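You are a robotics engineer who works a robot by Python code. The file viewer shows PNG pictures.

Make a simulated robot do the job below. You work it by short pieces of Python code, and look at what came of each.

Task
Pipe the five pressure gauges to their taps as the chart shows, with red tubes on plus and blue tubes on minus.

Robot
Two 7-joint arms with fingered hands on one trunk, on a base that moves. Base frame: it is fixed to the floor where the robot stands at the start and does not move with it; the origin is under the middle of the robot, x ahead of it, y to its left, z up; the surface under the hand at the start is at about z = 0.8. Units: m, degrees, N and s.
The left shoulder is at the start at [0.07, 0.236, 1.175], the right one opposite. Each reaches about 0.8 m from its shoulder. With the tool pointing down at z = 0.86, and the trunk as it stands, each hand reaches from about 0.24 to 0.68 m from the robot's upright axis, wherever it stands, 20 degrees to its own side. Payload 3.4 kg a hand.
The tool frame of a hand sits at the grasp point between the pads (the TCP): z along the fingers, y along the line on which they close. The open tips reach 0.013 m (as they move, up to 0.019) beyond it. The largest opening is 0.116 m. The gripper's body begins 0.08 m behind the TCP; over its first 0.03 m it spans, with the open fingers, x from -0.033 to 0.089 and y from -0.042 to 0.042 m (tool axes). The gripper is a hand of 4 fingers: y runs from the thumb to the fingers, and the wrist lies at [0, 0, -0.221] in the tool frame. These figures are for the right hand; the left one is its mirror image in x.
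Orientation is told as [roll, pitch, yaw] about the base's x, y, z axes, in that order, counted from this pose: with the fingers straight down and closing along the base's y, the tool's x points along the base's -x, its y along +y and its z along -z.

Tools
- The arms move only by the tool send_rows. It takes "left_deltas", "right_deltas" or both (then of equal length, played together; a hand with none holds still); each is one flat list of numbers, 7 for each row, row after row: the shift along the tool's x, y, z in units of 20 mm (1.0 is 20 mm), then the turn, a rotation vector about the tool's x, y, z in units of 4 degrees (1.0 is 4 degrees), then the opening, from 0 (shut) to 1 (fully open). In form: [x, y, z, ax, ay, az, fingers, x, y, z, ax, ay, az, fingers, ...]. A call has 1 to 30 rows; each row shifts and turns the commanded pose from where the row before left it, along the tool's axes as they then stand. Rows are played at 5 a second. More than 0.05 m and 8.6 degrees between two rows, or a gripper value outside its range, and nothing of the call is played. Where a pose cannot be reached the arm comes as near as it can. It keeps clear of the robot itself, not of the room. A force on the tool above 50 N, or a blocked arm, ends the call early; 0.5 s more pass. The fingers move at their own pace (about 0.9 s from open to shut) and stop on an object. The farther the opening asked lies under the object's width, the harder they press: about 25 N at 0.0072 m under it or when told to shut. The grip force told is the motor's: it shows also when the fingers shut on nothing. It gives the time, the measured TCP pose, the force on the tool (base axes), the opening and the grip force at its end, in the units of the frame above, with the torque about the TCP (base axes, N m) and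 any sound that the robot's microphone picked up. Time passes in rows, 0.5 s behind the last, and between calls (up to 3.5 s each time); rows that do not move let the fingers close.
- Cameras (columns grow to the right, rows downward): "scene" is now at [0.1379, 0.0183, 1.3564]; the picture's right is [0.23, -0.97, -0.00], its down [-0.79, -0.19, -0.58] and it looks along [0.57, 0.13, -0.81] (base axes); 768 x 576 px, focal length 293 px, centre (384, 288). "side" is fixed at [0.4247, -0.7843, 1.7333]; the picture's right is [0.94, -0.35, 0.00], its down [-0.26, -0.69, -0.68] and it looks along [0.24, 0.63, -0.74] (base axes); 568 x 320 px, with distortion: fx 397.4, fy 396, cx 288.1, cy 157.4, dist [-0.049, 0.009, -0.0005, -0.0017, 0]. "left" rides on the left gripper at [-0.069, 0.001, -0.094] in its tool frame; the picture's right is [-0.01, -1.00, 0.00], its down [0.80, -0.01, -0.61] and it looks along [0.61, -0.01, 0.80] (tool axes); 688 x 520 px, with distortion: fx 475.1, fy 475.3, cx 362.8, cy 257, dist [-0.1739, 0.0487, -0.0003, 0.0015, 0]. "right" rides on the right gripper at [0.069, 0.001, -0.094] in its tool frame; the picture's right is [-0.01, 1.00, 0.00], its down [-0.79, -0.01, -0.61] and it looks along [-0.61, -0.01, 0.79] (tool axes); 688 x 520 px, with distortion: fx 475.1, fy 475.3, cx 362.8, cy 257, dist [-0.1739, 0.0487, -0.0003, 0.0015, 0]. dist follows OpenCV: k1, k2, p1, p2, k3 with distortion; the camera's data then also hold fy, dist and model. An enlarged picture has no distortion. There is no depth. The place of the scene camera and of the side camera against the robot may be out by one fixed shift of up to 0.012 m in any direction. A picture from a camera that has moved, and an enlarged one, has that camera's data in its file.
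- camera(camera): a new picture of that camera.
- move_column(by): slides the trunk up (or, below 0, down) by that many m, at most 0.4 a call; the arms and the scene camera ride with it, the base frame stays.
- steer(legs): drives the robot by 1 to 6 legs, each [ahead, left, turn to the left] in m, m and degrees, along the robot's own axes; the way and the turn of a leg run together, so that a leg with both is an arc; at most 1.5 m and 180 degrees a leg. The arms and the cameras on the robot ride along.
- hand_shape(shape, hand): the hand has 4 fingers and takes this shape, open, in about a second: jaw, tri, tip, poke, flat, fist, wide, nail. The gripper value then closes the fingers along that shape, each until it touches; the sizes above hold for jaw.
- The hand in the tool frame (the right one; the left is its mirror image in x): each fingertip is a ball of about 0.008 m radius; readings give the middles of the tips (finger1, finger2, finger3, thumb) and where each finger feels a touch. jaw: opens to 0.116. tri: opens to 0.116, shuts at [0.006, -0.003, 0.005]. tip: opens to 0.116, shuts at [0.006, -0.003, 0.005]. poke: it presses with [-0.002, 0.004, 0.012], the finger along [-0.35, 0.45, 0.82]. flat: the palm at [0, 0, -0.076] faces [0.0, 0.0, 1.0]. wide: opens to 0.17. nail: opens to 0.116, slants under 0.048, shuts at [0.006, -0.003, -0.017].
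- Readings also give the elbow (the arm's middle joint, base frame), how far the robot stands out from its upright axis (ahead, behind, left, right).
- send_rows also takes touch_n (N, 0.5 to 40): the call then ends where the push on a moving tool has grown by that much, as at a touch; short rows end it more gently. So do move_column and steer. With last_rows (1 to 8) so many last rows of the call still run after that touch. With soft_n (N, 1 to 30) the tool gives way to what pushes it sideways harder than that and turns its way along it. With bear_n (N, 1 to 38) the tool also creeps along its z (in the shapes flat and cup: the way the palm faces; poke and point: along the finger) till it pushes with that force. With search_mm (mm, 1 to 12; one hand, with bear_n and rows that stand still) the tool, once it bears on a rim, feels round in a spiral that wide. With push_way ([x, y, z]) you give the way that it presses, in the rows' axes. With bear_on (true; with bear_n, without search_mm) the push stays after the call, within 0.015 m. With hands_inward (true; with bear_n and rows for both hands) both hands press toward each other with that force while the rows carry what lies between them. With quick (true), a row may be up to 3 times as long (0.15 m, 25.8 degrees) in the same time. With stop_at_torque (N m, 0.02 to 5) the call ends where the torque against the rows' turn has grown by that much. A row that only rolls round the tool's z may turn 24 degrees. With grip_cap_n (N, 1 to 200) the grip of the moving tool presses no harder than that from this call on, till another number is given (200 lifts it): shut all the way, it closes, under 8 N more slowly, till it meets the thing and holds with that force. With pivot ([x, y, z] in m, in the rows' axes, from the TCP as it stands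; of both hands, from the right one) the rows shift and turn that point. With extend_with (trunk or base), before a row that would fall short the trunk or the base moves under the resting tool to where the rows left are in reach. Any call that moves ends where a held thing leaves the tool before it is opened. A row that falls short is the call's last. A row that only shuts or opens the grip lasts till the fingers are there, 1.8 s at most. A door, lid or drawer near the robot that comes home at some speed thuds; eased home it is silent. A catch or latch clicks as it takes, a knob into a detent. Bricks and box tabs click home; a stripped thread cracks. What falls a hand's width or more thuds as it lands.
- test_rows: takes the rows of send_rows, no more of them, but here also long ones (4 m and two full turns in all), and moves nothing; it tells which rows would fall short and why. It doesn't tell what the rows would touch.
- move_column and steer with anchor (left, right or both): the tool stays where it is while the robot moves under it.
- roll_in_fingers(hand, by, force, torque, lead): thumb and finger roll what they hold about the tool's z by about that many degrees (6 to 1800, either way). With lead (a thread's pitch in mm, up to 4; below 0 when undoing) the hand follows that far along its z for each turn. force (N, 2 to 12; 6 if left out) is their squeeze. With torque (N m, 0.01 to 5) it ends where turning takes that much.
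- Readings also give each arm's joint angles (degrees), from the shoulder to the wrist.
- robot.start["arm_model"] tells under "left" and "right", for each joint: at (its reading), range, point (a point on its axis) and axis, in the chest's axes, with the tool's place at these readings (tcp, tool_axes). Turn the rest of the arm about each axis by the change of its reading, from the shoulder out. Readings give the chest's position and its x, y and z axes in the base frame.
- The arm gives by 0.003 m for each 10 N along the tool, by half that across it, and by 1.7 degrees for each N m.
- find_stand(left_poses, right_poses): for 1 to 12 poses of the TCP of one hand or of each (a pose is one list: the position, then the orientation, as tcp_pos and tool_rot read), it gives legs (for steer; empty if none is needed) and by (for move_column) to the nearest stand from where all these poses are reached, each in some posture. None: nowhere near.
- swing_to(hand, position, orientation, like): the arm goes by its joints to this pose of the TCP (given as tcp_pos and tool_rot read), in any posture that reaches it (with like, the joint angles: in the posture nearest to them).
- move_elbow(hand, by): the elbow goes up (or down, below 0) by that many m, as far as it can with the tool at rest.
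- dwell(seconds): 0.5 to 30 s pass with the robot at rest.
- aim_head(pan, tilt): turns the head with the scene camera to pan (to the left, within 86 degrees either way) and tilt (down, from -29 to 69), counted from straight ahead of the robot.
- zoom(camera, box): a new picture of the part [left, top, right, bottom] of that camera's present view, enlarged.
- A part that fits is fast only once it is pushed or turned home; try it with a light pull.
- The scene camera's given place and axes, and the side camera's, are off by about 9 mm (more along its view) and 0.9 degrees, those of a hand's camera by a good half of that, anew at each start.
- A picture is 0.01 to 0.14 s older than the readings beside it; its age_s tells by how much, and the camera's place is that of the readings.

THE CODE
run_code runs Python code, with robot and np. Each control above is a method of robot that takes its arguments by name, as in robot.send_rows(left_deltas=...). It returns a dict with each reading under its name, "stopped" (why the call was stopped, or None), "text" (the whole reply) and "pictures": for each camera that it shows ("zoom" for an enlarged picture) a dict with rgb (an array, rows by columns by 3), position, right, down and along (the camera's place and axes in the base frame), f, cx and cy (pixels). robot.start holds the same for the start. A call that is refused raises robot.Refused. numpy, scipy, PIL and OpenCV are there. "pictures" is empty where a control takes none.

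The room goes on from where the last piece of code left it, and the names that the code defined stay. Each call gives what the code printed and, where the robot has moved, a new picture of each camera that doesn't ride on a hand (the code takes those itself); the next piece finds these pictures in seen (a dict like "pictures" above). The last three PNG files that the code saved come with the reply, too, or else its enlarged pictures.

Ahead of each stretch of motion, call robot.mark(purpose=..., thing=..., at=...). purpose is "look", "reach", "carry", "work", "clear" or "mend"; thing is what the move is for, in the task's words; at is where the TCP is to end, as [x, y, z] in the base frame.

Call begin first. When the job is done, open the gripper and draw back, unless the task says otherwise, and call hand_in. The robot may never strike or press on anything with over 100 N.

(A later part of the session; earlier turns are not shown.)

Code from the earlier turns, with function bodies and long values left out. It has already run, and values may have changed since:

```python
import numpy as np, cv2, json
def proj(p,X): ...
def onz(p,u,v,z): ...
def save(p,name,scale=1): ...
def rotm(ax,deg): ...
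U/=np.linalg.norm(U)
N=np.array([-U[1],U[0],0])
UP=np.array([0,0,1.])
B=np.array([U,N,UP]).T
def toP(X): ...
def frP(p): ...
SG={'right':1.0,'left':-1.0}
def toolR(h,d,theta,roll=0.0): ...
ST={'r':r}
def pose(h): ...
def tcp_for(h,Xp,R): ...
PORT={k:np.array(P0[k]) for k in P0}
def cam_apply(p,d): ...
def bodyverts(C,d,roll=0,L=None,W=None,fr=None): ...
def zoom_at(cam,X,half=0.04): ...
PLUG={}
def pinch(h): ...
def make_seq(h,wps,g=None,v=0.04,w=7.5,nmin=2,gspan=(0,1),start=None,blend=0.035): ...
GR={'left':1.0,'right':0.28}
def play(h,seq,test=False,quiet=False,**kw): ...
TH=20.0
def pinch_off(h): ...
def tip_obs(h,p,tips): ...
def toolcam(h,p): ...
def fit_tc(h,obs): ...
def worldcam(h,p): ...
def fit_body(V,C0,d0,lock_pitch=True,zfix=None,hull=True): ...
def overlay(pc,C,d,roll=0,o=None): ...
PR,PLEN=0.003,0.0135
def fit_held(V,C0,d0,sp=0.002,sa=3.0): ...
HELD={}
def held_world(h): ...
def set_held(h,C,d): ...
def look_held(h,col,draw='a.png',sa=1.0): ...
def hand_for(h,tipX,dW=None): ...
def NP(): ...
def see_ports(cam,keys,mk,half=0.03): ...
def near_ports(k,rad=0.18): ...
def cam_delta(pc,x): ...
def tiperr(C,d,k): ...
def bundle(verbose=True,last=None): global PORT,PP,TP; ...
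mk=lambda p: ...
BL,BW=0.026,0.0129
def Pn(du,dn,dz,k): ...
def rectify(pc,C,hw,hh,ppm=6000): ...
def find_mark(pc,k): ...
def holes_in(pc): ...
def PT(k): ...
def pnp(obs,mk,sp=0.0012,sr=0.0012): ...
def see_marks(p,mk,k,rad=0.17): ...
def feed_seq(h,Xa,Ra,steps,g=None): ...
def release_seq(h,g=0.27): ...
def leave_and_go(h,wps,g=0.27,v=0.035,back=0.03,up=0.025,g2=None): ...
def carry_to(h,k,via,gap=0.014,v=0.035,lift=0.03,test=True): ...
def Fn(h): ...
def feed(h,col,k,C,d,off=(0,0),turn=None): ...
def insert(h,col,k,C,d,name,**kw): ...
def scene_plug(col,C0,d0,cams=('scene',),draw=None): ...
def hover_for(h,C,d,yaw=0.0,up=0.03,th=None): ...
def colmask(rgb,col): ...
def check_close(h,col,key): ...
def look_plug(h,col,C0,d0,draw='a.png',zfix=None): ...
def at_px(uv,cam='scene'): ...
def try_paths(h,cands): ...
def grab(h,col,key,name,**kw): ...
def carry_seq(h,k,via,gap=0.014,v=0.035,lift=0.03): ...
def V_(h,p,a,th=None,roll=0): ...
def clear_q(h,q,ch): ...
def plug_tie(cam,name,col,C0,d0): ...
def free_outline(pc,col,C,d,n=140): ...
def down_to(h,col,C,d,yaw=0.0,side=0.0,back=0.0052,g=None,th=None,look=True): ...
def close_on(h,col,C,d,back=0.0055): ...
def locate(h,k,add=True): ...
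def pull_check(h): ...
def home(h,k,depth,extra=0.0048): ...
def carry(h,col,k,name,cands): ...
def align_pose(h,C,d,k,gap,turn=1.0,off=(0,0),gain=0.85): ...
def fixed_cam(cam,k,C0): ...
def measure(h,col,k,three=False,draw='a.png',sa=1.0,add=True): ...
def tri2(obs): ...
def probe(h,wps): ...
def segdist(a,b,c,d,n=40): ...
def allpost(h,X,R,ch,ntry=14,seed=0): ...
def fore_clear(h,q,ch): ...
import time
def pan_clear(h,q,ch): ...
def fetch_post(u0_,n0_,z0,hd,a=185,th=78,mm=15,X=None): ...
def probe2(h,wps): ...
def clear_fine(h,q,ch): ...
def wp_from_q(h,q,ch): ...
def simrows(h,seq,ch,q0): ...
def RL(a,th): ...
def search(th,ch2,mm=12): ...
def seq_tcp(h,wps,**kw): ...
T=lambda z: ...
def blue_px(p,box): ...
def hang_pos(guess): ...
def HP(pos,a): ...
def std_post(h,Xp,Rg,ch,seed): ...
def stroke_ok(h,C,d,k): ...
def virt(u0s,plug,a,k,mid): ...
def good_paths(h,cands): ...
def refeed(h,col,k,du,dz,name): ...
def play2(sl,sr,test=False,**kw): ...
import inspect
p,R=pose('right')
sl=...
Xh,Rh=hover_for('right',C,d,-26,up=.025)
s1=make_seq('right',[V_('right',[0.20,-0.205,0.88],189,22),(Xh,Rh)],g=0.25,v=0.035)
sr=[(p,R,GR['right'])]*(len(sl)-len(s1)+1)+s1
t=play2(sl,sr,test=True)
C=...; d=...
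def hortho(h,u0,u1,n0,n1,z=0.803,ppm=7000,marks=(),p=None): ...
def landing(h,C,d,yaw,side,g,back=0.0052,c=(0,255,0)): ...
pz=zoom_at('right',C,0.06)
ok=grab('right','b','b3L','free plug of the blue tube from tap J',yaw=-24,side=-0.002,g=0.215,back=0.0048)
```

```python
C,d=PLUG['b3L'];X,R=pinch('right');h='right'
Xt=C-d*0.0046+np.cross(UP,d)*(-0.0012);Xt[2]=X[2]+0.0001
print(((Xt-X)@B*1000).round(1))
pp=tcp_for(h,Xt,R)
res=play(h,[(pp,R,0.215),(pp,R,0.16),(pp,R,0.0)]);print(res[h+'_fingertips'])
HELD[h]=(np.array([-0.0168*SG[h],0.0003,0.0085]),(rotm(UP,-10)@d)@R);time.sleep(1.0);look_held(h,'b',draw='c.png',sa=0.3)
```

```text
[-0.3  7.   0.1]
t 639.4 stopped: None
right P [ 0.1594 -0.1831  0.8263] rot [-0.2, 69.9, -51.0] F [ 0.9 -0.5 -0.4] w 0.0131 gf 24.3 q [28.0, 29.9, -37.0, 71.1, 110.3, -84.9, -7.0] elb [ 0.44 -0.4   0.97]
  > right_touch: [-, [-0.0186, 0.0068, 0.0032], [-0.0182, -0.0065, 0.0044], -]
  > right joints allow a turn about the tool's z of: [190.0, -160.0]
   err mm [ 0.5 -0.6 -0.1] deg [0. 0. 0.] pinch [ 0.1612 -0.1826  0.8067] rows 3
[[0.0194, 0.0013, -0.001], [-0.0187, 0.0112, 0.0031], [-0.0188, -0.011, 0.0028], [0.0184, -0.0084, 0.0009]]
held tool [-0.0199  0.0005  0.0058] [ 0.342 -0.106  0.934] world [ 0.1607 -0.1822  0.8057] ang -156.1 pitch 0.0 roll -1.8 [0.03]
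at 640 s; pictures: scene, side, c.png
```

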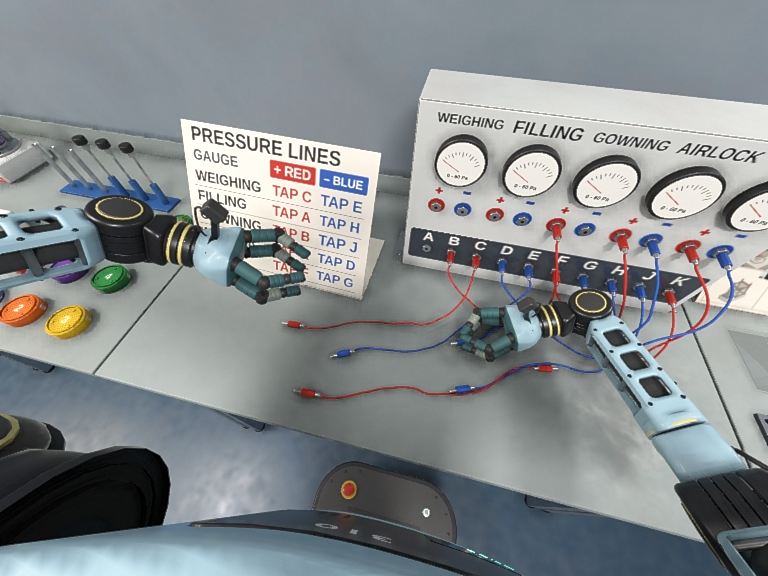

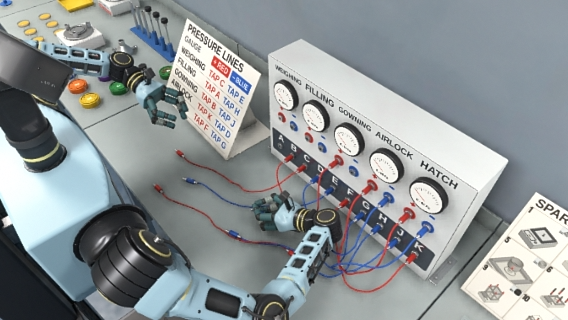

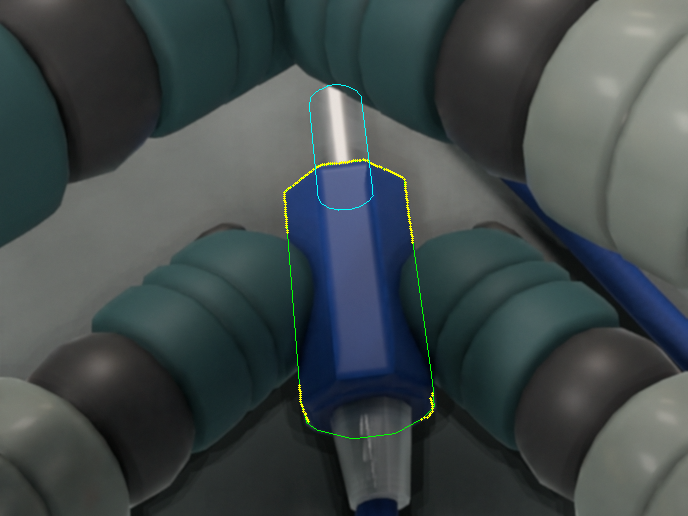

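```python
print(BL,PLEN,toP(PORT['G-']),toP(PORT['C']))
cands=[carry_seq(h,'G-',[V_(h,[0.19,-0.195,0.885],178,20),V_(h,[0.285,-0.15,0.975],118,20)],lift=0.03),
       carry_seq(h,'G-',[V_(h,[0.2,-0.19,0.89],172,24),V_(h,[0.295,-0.135,0.98],112,24)],lift=0.03)]
good=good_paths(h,cands)
for p_,R_,g_ in good[0]: print(toP(p_+R_@pinch_off(h)).round(3),toP(p_-R_[:,2]*0.221).round(3))
save(zoom_at('side',frP([0.28,-0.1,0.85]),0.13),'a.png',1.8)
```

```text
0.026 0.0135 [ 0.32150732 -0.00886172  0.9892051 ] [ 0.15902086 -0.01002654  0.87429317]
17 every row is in reach [-51. 137.  26. 122. 186.  55.  38.]
18 every row is in reach [ 14.  33. -18. 122.   1. -61. 127.]
[ 0.161 -0.183  0.823] [ 0.357 -0.12   0.919]
[ 0.167 -0.184  0.845] [ 0.366 -0.135  0.943]
[ 0.178 -0.186  0.86 ] [ 0.379 -0.162  0.961]
[ 0.189 -0.188  0.874] [ 0.389 -0.189  0.98 ]
[ 0.199 -0.19   0.889] [ 0.396 -0.215  0.998]
[ 0.21  -0.184  0.9  ] [ 0.403 -0.234  1.009]
[ 0.222 -0.178  0.91 ] [ 0.406 -0.251  1.02 ]
[ 0.233 -0.171  0.921] [ 0.407 -0.266  1.03 ]
[ 0.244 -0.165  0.932] [ 0.405 -0.281  1.041]
[ 0.255 -0.158  0.942] [ 0.401 -0.293  1.052]
[ 0.266 -0.152  0.953] [ 0.394 -0.304  1.062]
[ 0.278 -0.145  0.964] [ 0.386 -0.312  1.073]
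[ 0.289 -0.139  0.974] [ 0.376 -0.317  1.083]
[ 0.299 -0.126  0.981] [ 0.363 -0.315  1.089]
[ 0.306 -0.107  0.984] [ 0.348 -0.304  1.088]
[ 0.314 -0.087  0.988] [ 0.331 -0.29   1.087]
[ 0.321 -0.066  0.99 ] [ 0.317 -0.272  1.086]
[ 0.321 -0.05   0.99 ] [ 0.316 -0.255  1.086]
at 643 s; pictures: scene, side, a.png
```

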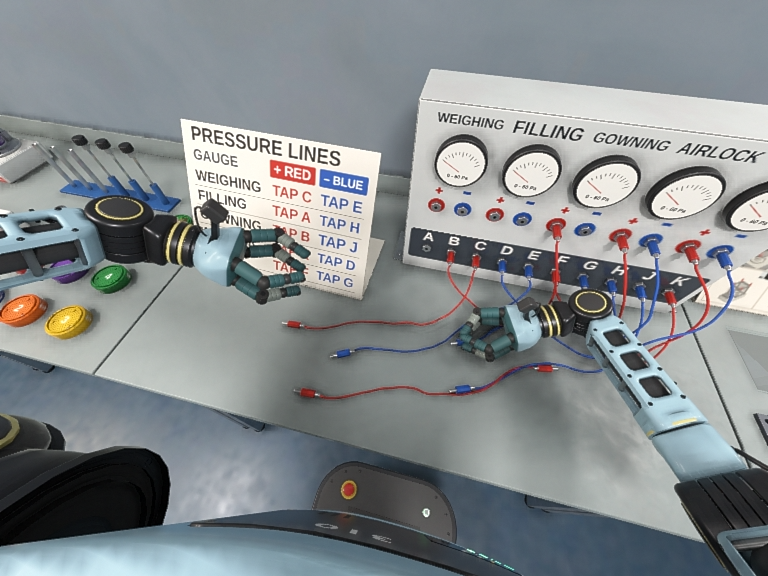

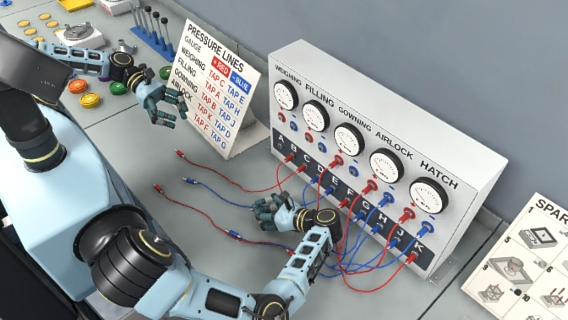

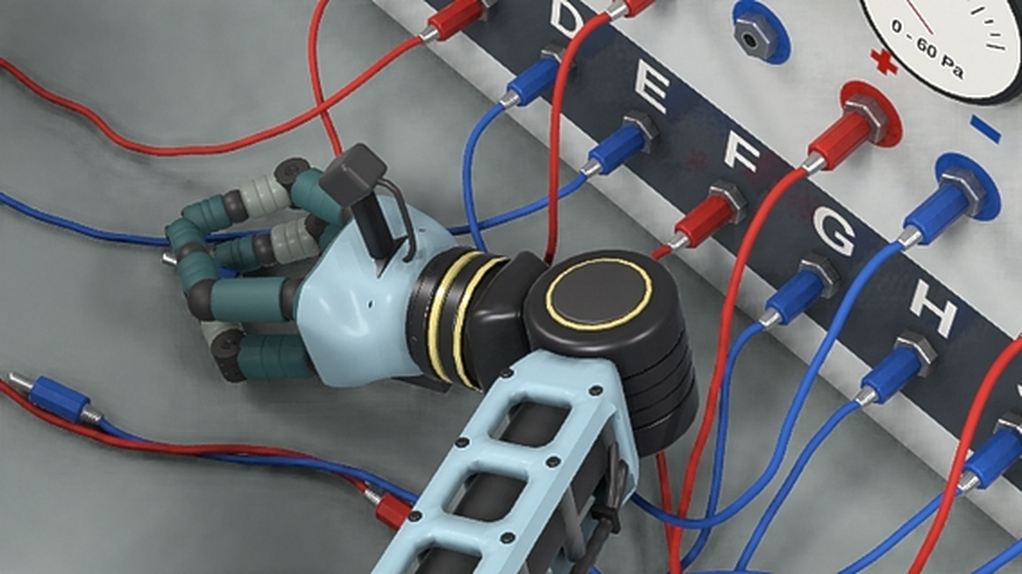

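```python
C,d=carry('right','b','G-','blue tube from tap J to GOWNING minus',good)
```

```text
path 0 18 rows
t 648.9 stopped: None
right P [ 0.3207 -0.0501  1.0101] rot [-1.0, 69.9, -160.8] F [-0.   0.8 -0.5] w 0.013 gf 25.4 q [6.4, 31.0, -13.5, 129.8, -0.5, -63.0, 124.7] elb [ 0.46 -0.49  0.94]
  > right_touch: [-, [-0.0197, 0.0073, 0.0029], [-0.0186, -0.0062, 0.0029], -]
  > right joints allow a turn about the tool's z of: [90.0, -360.0]
   err mm [-0.7 -2.2  0.3] deg [0.01 0.34 0.14] pinch [ 0.3205 -0.0519  0.9905] rows 18
[[0.0194, 0.0013, -0.001], [-0.0187, 0.0112, 0.0031], [-0.0188, -0.011, 0.0028], [0.0184, -0.0084, 0.0009]]
 hand pnp [ 0.03  0.01 -0.  ] [-1.07 -1.39  2.06] {'F-': 0.03, 'mG+': 0.07, 'mG-': 0.01, 'mA+': 0.04}
 hand view: tip [ -0.34 -11.48  -3.21] [2.81 0.16] roll -4.5 [0.14]
 all views: tip [ -0.12 -10.07  -4.67] [3.8  1.82] roll -7.3 [0.16, 3.68]
 held [-0.0231  0.0003  0.011 ] [0.373 0.036 0.927]
at 653 s; pictures: scene, side, a.png, b.png
```

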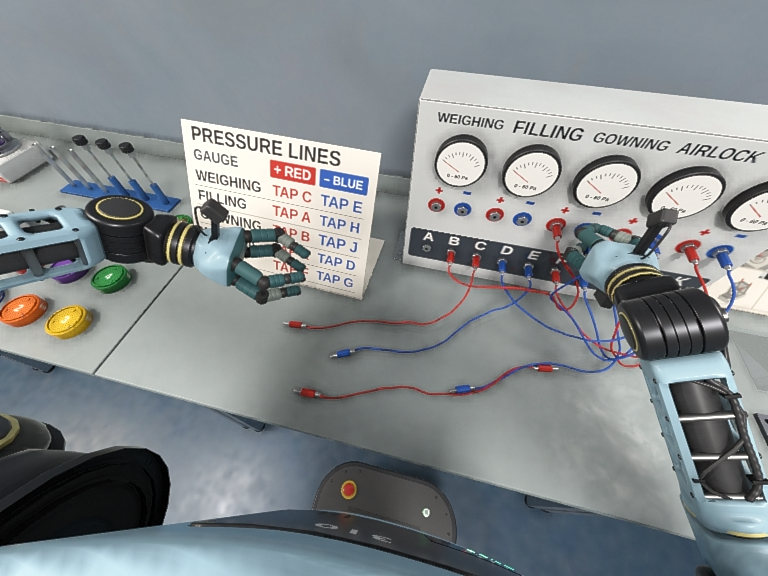

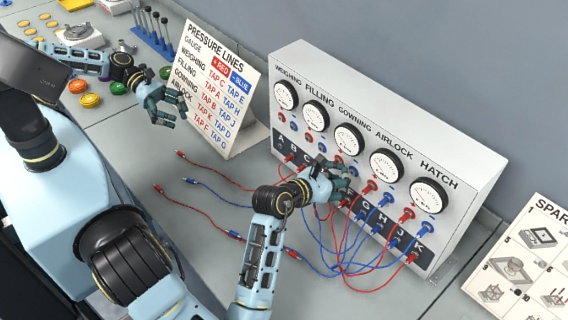

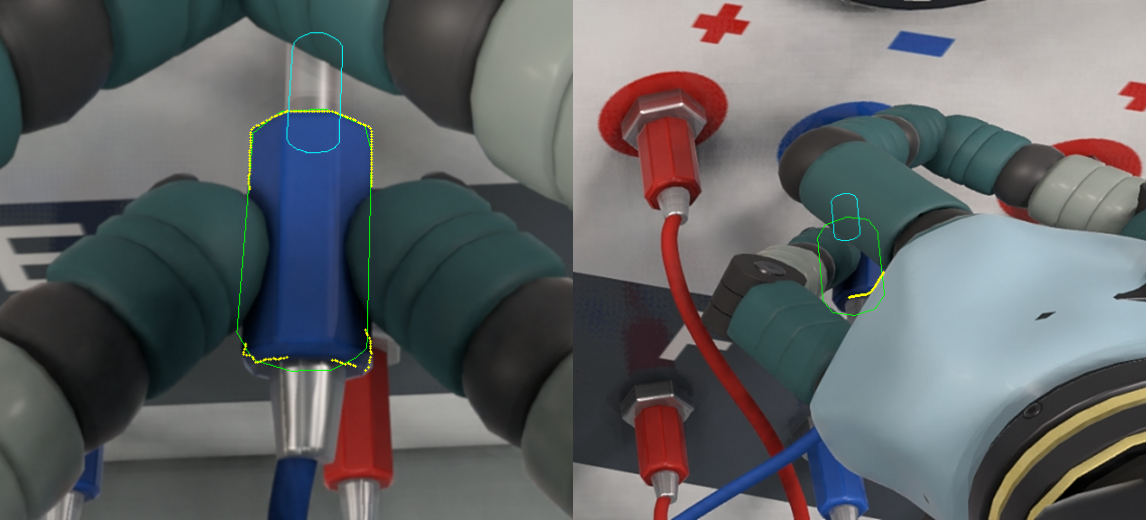

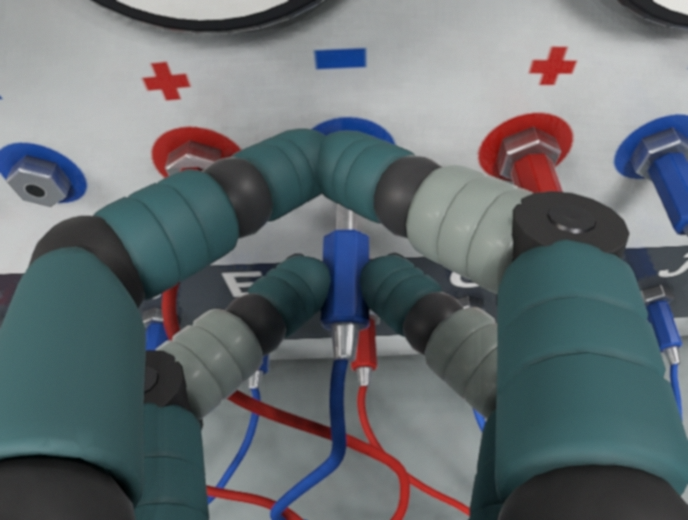

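```python
HELD[h]=(np.array([-0.0199,0.0003,0.0060]),np.array([0.342,0.0,0.9397]))
C0,d0=held_world(h);pz=zoom_at(h,C0,0.02);save(np.clip(np.asarray(pz['rgb']).astype(float)*1.5,0,255),'a.png',1.5)
save(zoom_at('side',PORT['G-']-NP()*0.03,0.04),'b.png',1.5)
```

```text
at 657 s; pictures: a.png, b.png
```

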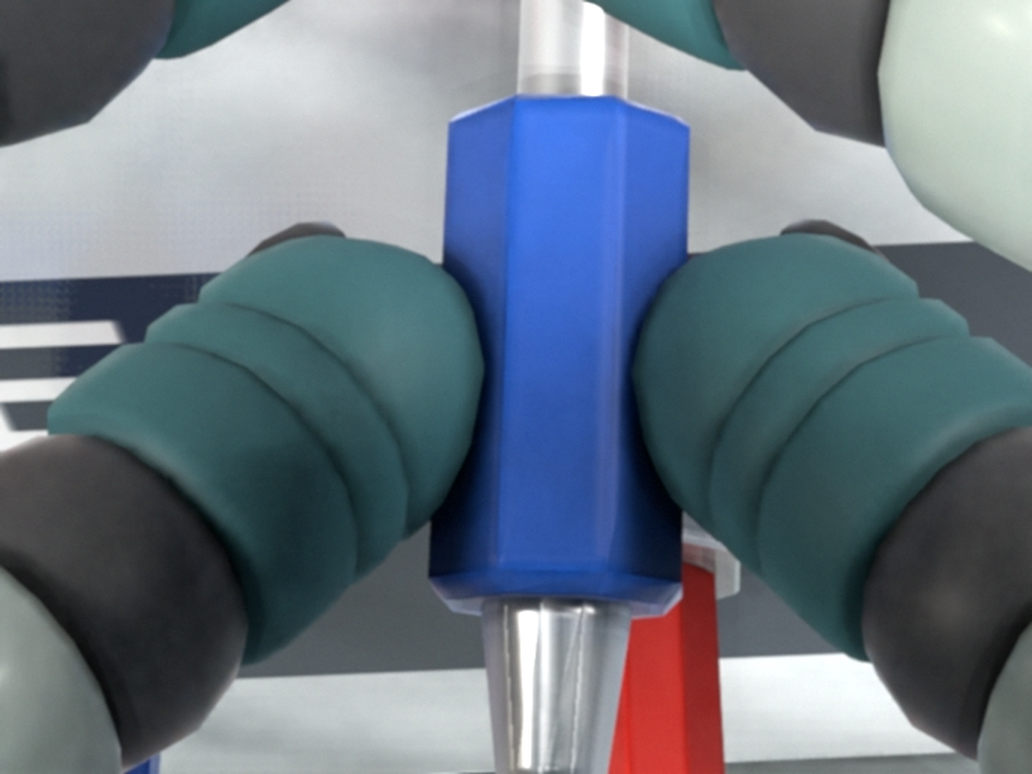

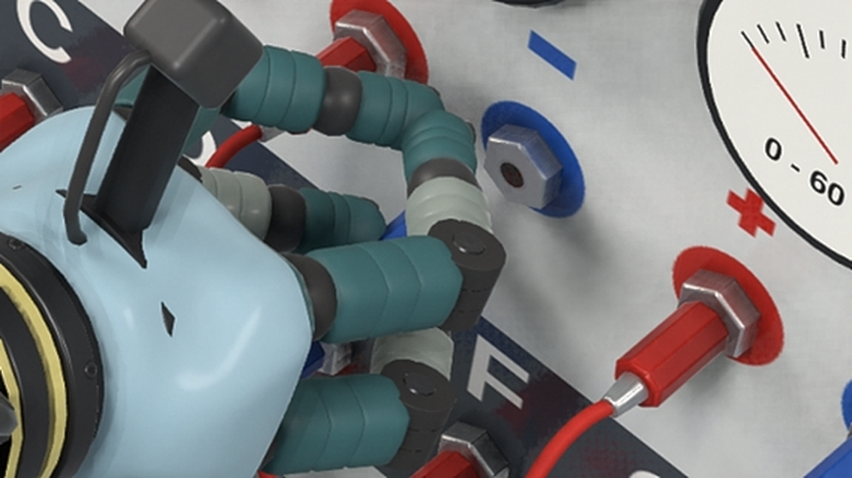

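```python
xh=locate(h,'G-',add=False);C0,d0=held_world(h);pw=worldcam(h,zoom_at(h,C0,0.024));pc=cam_apply(pw,xh);Rd,td=cam_delta(pw,xh);C0=Rd@C0+td;d0=Rd@d0
s=pc['f']/((C0-pc['position'])@pc['along']);o=free_outline(pc,'b',C0,d0)
ims=[]
for p0 in (0,15,25):
    dd=d0*np.cos(np.radians(p0))+UP*np.sin(np.radians(p0))
    C,d,ro,e=fit_held([(pc,o,s,1)],C0,dd,sp=0.003,sa=30);print(p0,[a.round(2) for a in tiperr(C,d,'G-')],round(ro,1),e,((Rd.T@(C-td)-pose(h)[0])@pose(h)[1]).round(4))
    ims.append(overlay(pc,C,d,ro,o)[:,170:-170])
save(np.hstack(ims),'a.png',1.4)
save(zoom_at('scene',frP([0.28,-0.08,0.9]),0.14),'b.png',1.5)
save(zoom_at('side',frP([0.28,-0.08,0.9]),0.14),'c.png',1.8)
```

```text
hand pnp [ 0.03  0.01 -0.  ] [-1.05 -1.4   2.08] {'F-': 0.03, 'mG+': 0.07, 'mG-': 0.02, 'mA+': 0.04}
0 [array([  0.31, -13.76,   7.44]), array([ 4.06, 23.  ])] -1.7 [0.02] [-0.0212  0.0006  0.0086]
15 [array([  0.31, -13.83,   7.57]), array([ 4.05, 23.15])] -1.6 [0.02] [-0.0211  0.0007  0.0085]
25 [array([  0.32, -13.86,   7.63]), array([ 4.05, 23.22])] -1.6 [0.02] [-0.0211  0.0007  0.0085]
at 664 s; pictures: a.png, b.png, c.png
```

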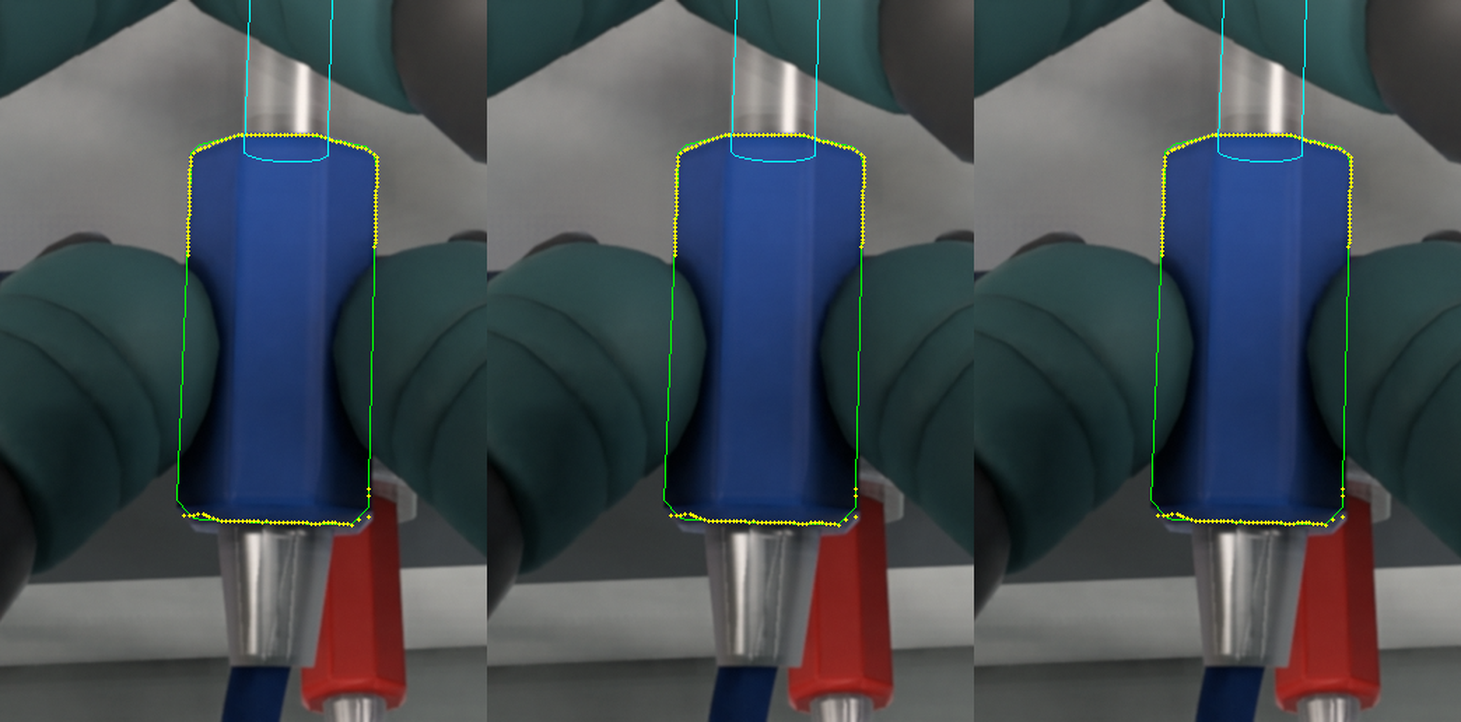

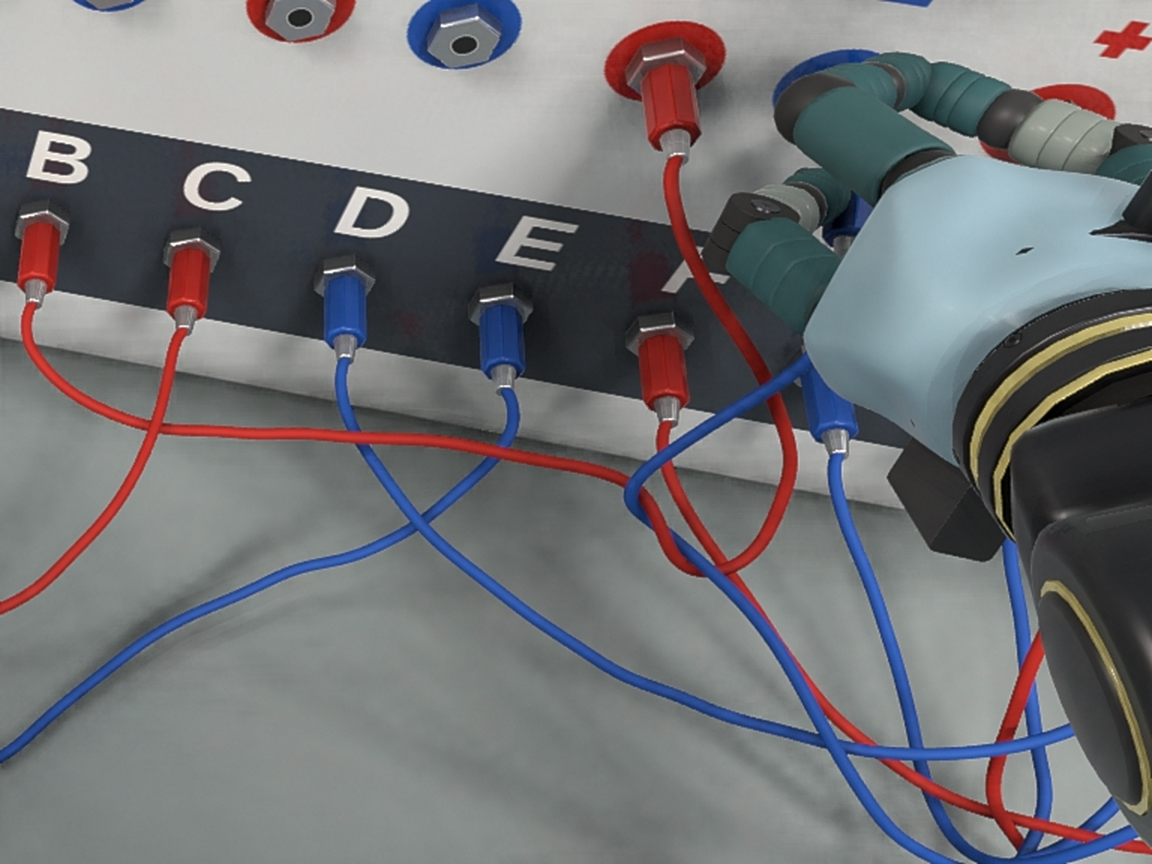

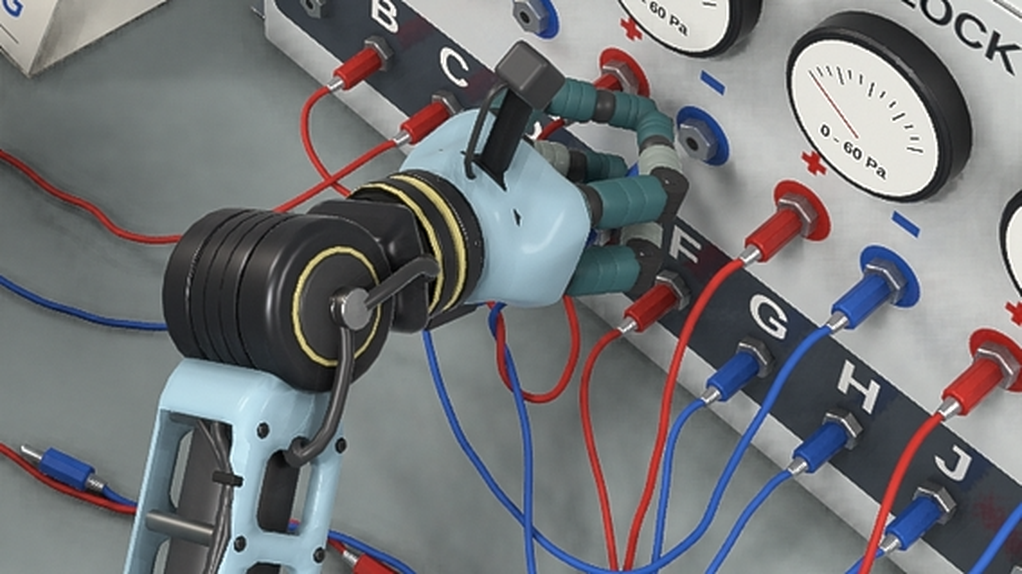

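```python
set_held(h,Rd.T@(C-td),Rd.T@d);print(HELD[h])
pf=robot.camera(camera=h)['pictures'][h];pcf=cam_apply(worldcam(h,pf),xh)
def onn(pc,u,v,n):
    X0=onz(pc,u,v,0.5);P0=toP(pc['position']);P1=toP(X0);t=(n-P0[1])/(P1[1]-P0[1]);return P0+t*(P1-P0)
for uv in [(210,31),(280,22),(310,9),(120,12),(340,58),(166,80)]:
    print(uv,onn(pcf,*uv,-0.018).round(4),onn(pcf,*uv,0).round(4))
print(toP(pcf['position']))
Xe,Re=hand_for(h,PORT['G-']+NP()*0.004)
pe=tcp_for(h,Xe,Re)
print('theta',np.degrees(np.arcsin(-Re[2,2])),toP(Xe))
for t_ in ST['r'][h+'_fingertips']: print(toP(pe+Re@np.array(t_)).round(4))
print('cam',toP(pe+Re@np.array([0.089,0,-0.094])).round(3))
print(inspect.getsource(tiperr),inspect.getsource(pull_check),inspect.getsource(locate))
```

```text
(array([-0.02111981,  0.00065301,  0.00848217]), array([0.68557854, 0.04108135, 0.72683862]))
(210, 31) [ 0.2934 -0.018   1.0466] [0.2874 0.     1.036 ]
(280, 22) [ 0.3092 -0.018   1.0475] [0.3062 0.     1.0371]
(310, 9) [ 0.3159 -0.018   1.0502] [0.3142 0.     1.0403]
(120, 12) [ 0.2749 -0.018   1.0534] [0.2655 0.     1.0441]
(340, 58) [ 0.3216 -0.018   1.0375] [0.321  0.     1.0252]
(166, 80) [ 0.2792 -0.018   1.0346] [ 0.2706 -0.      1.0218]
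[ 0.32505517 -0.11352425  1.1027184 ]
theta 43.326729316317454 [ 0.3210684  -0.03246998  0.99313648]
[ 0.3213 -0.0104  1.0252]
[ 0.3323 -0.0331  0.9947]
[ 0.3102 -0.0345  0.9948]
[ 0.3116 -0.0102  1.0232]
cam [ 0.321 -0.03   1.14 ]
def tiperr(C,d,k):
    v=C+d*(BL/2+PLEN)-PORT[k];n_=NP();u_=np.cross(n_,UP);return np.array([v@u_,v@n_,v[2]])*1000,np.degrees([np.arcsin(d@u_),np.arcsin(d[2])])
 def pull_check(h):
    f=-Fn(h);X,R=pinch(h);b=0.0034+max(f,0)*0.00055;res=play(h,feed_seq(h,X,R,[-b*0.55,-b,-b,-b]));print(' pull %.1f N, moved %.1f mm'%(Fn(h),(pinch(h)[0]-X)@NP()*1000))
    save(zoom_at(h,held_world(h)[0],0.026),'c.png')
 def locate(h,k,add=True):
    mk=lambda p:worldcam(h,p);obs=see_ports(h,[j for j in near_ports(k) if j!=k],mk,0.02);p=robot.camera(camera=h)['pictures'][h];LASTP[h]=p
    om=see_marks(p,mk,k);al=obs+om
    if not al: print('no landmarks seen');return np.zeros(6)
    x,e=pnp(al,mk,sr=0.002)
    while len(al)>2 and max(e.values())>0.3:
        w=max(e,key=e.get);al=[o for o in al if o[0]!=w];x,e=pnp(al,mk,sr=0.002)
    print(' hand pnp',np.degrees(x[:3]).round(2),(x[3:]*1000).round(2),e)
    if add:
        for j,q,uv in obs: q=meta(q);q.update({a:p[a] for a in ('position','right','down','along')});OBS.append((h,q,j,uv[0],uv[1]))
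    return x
at 666 s; pictures: none, as the robot has not moved
```

```python
C0,d0=held_world(h);pw=worldcam(h,zoom_at(h,C0,0.024));pc=cam_apply(pw,xh);Rd,td=cam_delta(pw,xh);C0=Rd@C0+td;d0=Rd@d0
s=pc['f']/((C0-pc['position'])@pc['along']);o=free_outline(pc,'b',C0,d0)
im=np.clip(pc['rgb'].astype(float)*2.0,0,255).astype(np.uint8)
y0=int(o[:,1].max())-50;x0=int(o[:,0].min())-20
cr=cv2.resize(im[y0:y0+90,x0:x0+200],None,fx=6,fy=6,interpolation=cv2.INTER_CUBIC)
for q in o:
    cv2.circle(cr,(int((q[0]-x0+0.5)*6),int((q[1]-y0+0.5)*6)),2,(255,255,0),-1)
hv=cv2.convexHull(((proj(pc,bodyverts(C,d,ro))-[x0,y0]+0.5)*6).astype(np.int32));cv2.polylines(cr,[hv],True,(0,255,0),1)
save(cr,'a.png');print(x0,y0,s)
for cam,nm in (('scene','b.png'),('side','c.png')):
    q=fixed_cam(cam,'G-',C0)
    if q: 
        im2=overlay(q,C,d,ro,np.zeros((1,2)));save(im2,nm,1.5)
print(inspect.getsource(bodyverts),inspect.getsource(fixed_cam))
```

```text
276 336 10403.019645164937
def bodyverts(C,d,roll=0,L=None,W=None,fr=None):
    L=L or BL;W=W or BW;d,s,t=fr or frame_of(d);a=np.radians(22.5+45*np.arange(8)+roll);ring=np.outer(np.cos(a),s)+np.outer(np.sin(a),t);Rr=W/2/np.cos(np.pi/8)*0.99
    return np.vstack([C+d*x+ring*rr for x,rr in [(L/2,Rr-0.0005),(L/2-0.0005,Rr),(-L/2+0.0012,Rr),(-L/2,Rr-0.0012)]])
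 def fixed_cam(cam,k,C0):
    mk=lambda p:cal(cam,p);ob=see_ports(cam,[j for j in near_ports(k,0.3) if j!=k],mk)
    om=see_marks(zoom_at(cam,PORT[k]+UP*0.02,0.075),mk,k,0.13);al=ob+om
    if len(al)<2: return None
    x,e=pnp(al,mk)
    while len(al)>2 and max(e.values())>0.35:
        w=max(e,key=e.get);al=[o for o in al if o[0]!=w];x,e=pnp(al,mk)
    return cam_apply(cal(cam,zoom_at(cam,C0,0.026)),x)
at 671 s; pictures: a.png, b.png, c.png
```

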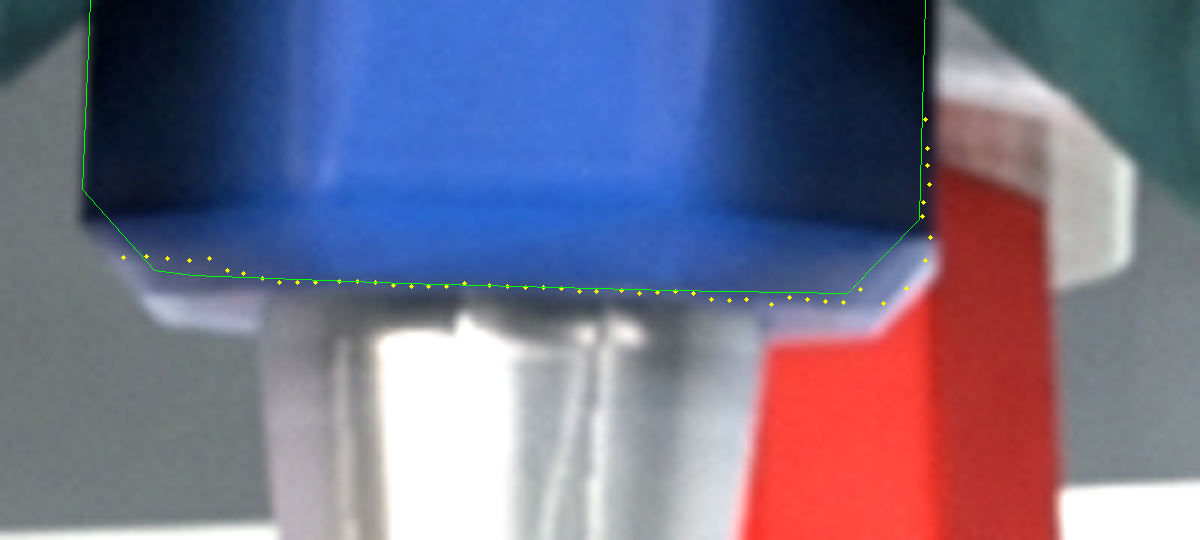

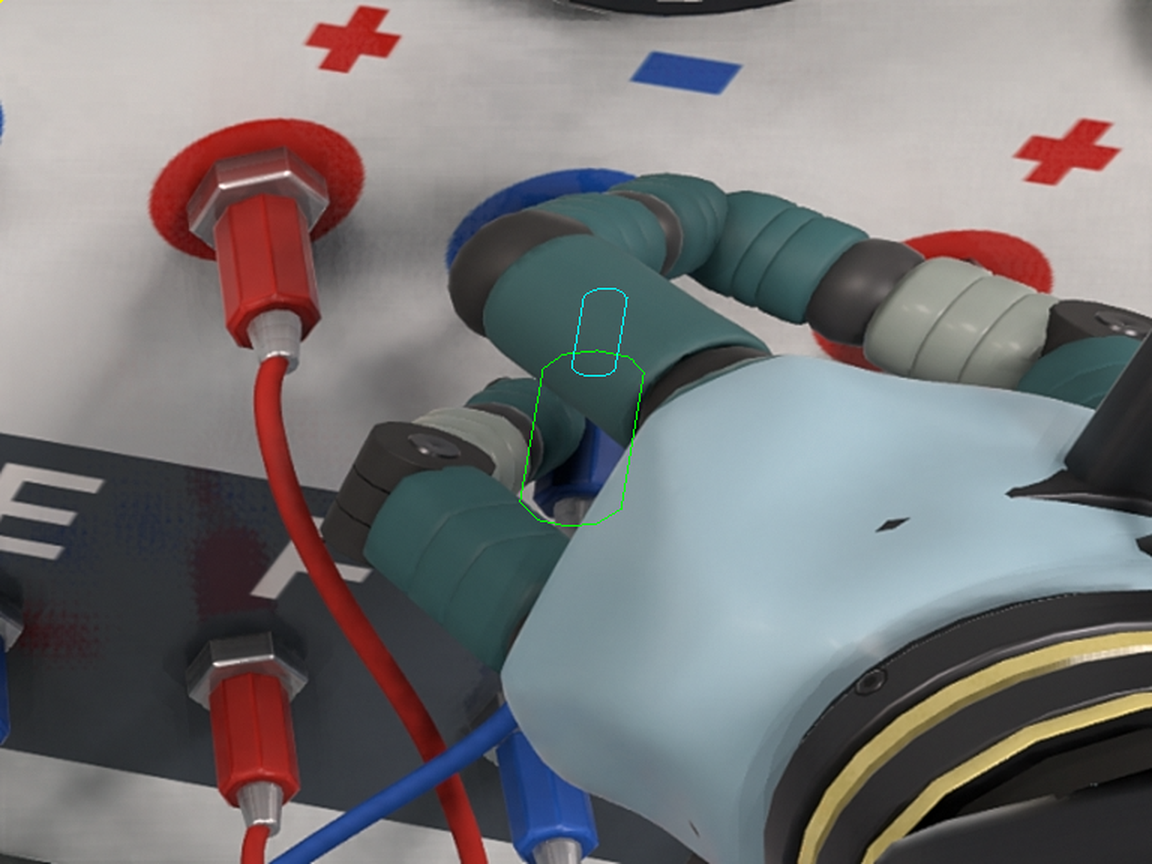

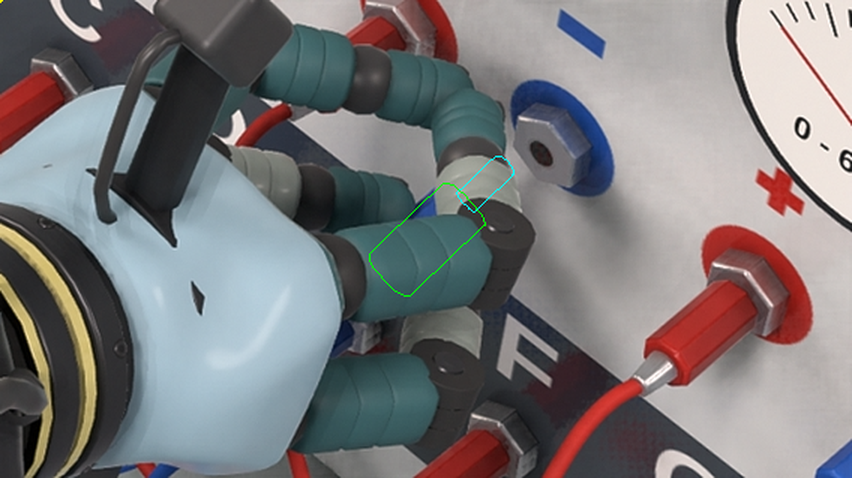

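```python
man=np.array([(81,222),(116,273),(152,322),(200,329),(255,333),(790,343),(840,340),(880,335),(913,299),(941,262),(939,200),(939,130),(82,160),(84,100)])/6-0.5+[x0,y0]
o2=np.vstack([o[o[:,1]<y0-60],np.repeat(man,4,0)])
for sp in (0.003,):
    C,d,ro,e=fit_held([(pc,o2,s,1)],C0,d0,sp=sp,sa=30);print([a.round(2) for a in tiperr(C,d,'G-')],round(ro,1),e,((Rd.T@(C-td)-pose(h)[0])@pose(h)[1]).round(4))
save(overlay(pc,C,d,ro,o2),'a.png',1.6)
set_held(h,Rd.T@(C-td),Rd.T@d);print(HELD[h])
for cam,nm in (('scene','b.png'),('side','c.png')):
    q=fixed_cam(cam,'G-',C0);save(overlay(q,C,d,ro,np.zeros((1,2))),nm,1.2)
```

```text
[array([  0.21, -14.85,   7.94]), array([ 3.52, 19.06])] -0.6 [0.04] [-0.0197  0.0008  0.0062]
(array([-0.01972552,  0.0008261 ,  0.00616794]), array([0.63103091, 0.03156135, 0.77511539]))
at 676 s; pictures: a.png, b.png, c.png
```

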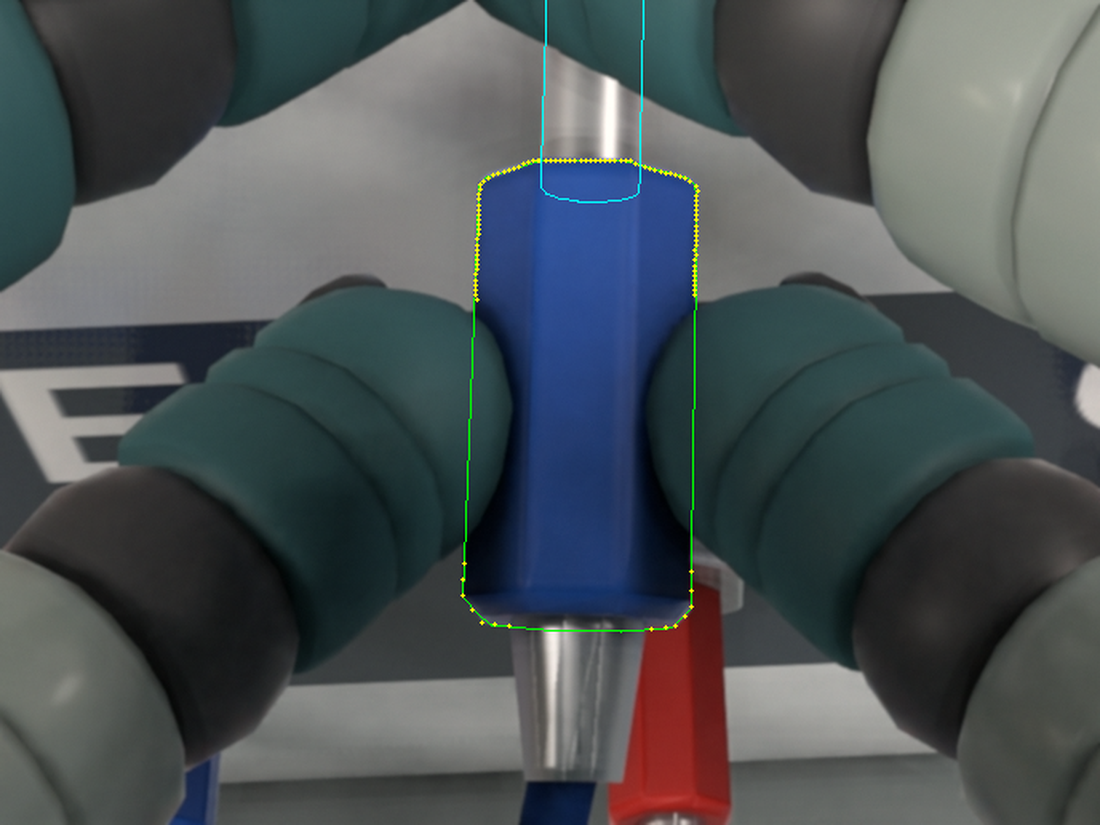

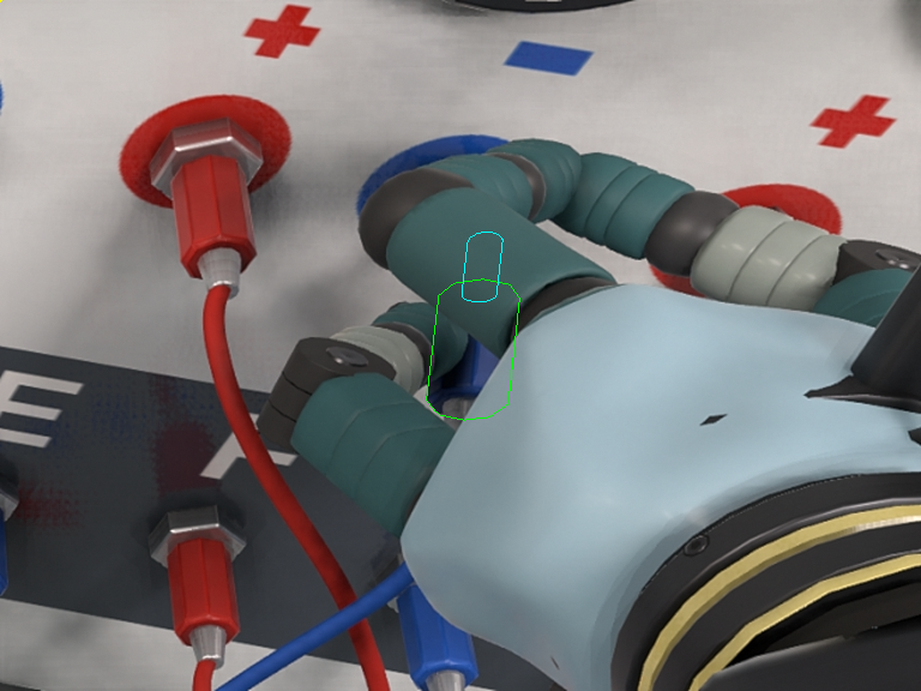

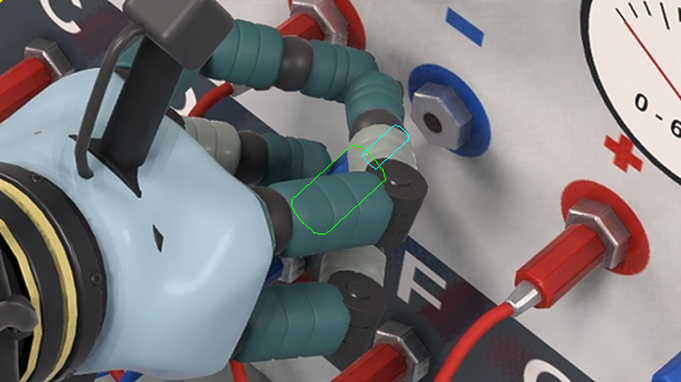

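```python
Xa,Ra=align_pose(h,C,d,'G-',0.004,turn=0.85,gain=1.0)
seq=make_seq(h,[(Xa,Ra)],v=0.006,w=4.5);print(len(seq),np.degrees(np.arcsin(-Ra[2,2])),toP(Xa))
t=play(h,seq+[(tcp_for(h,Xa+NP()*0.009,Ra),Ra,0)],test=True).split('\n')[0];print(t)
if t.startswith('every'):
    robot.mark(purpose='carry',thing='blue tube from tap J to GOWNING minus',at=seq[-1][0].tolist())
    play(h,seq);time.sleep(1.2);C,d=measure(h,'b','G-',three=False,add=False,sa=10)
    for cam,nm in (('scene','b.png'),('side','c.png')):
        q=fixed_cam(cam,'G-',C);save(overlay(q,C,d,0,np.zeros((1,2))),nm,1.5)
```

```text
5 35.99848453032228 [ 0.32161131 -0.04224187  0.98997806]
every row is in reach
t 679.2 stopped: None
right P [ 0.3213 -0.0334  1.0101] rot [-0.5, 54.0, -157.0] F [ 1.  -0.7 -0.5] w 0.013 gf 25.5 q [21.9, 31.8, -14.6, 122.4, 18.6, -80.9, 117.1] elb [ 0.46 -0.43  0.97]
  > right_touch: [-, [-0.0176, 0.0073, 0.0034], [-0.0184, -0.0055, 0.0033], -]
  > right joints allow a turn about the tool's z of: [90.0, -330.0]
   err mm [-0.2  1.7  1.8] deg [-0.    0.02  0.34] pinch [ 0.3215 -0.0405  0.9918] rows 5
 hand pnp [0.02 0.05 0.12] [-1.5  -0.04  1.96] {'F-': 0.05, 'mG+': 0.15, 'mG-': 0.12, 'mA+': 0.07}
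 hand view: tip [-0.76 -3.26  0.69] [0.61 7.27] roll -3.1 [0.03]
 held [-0.0209  0.0007  0.0082] [0.685 0.035 0.728]
at 684 s; pictures: scene, side, a.png, b.png, c.png
```

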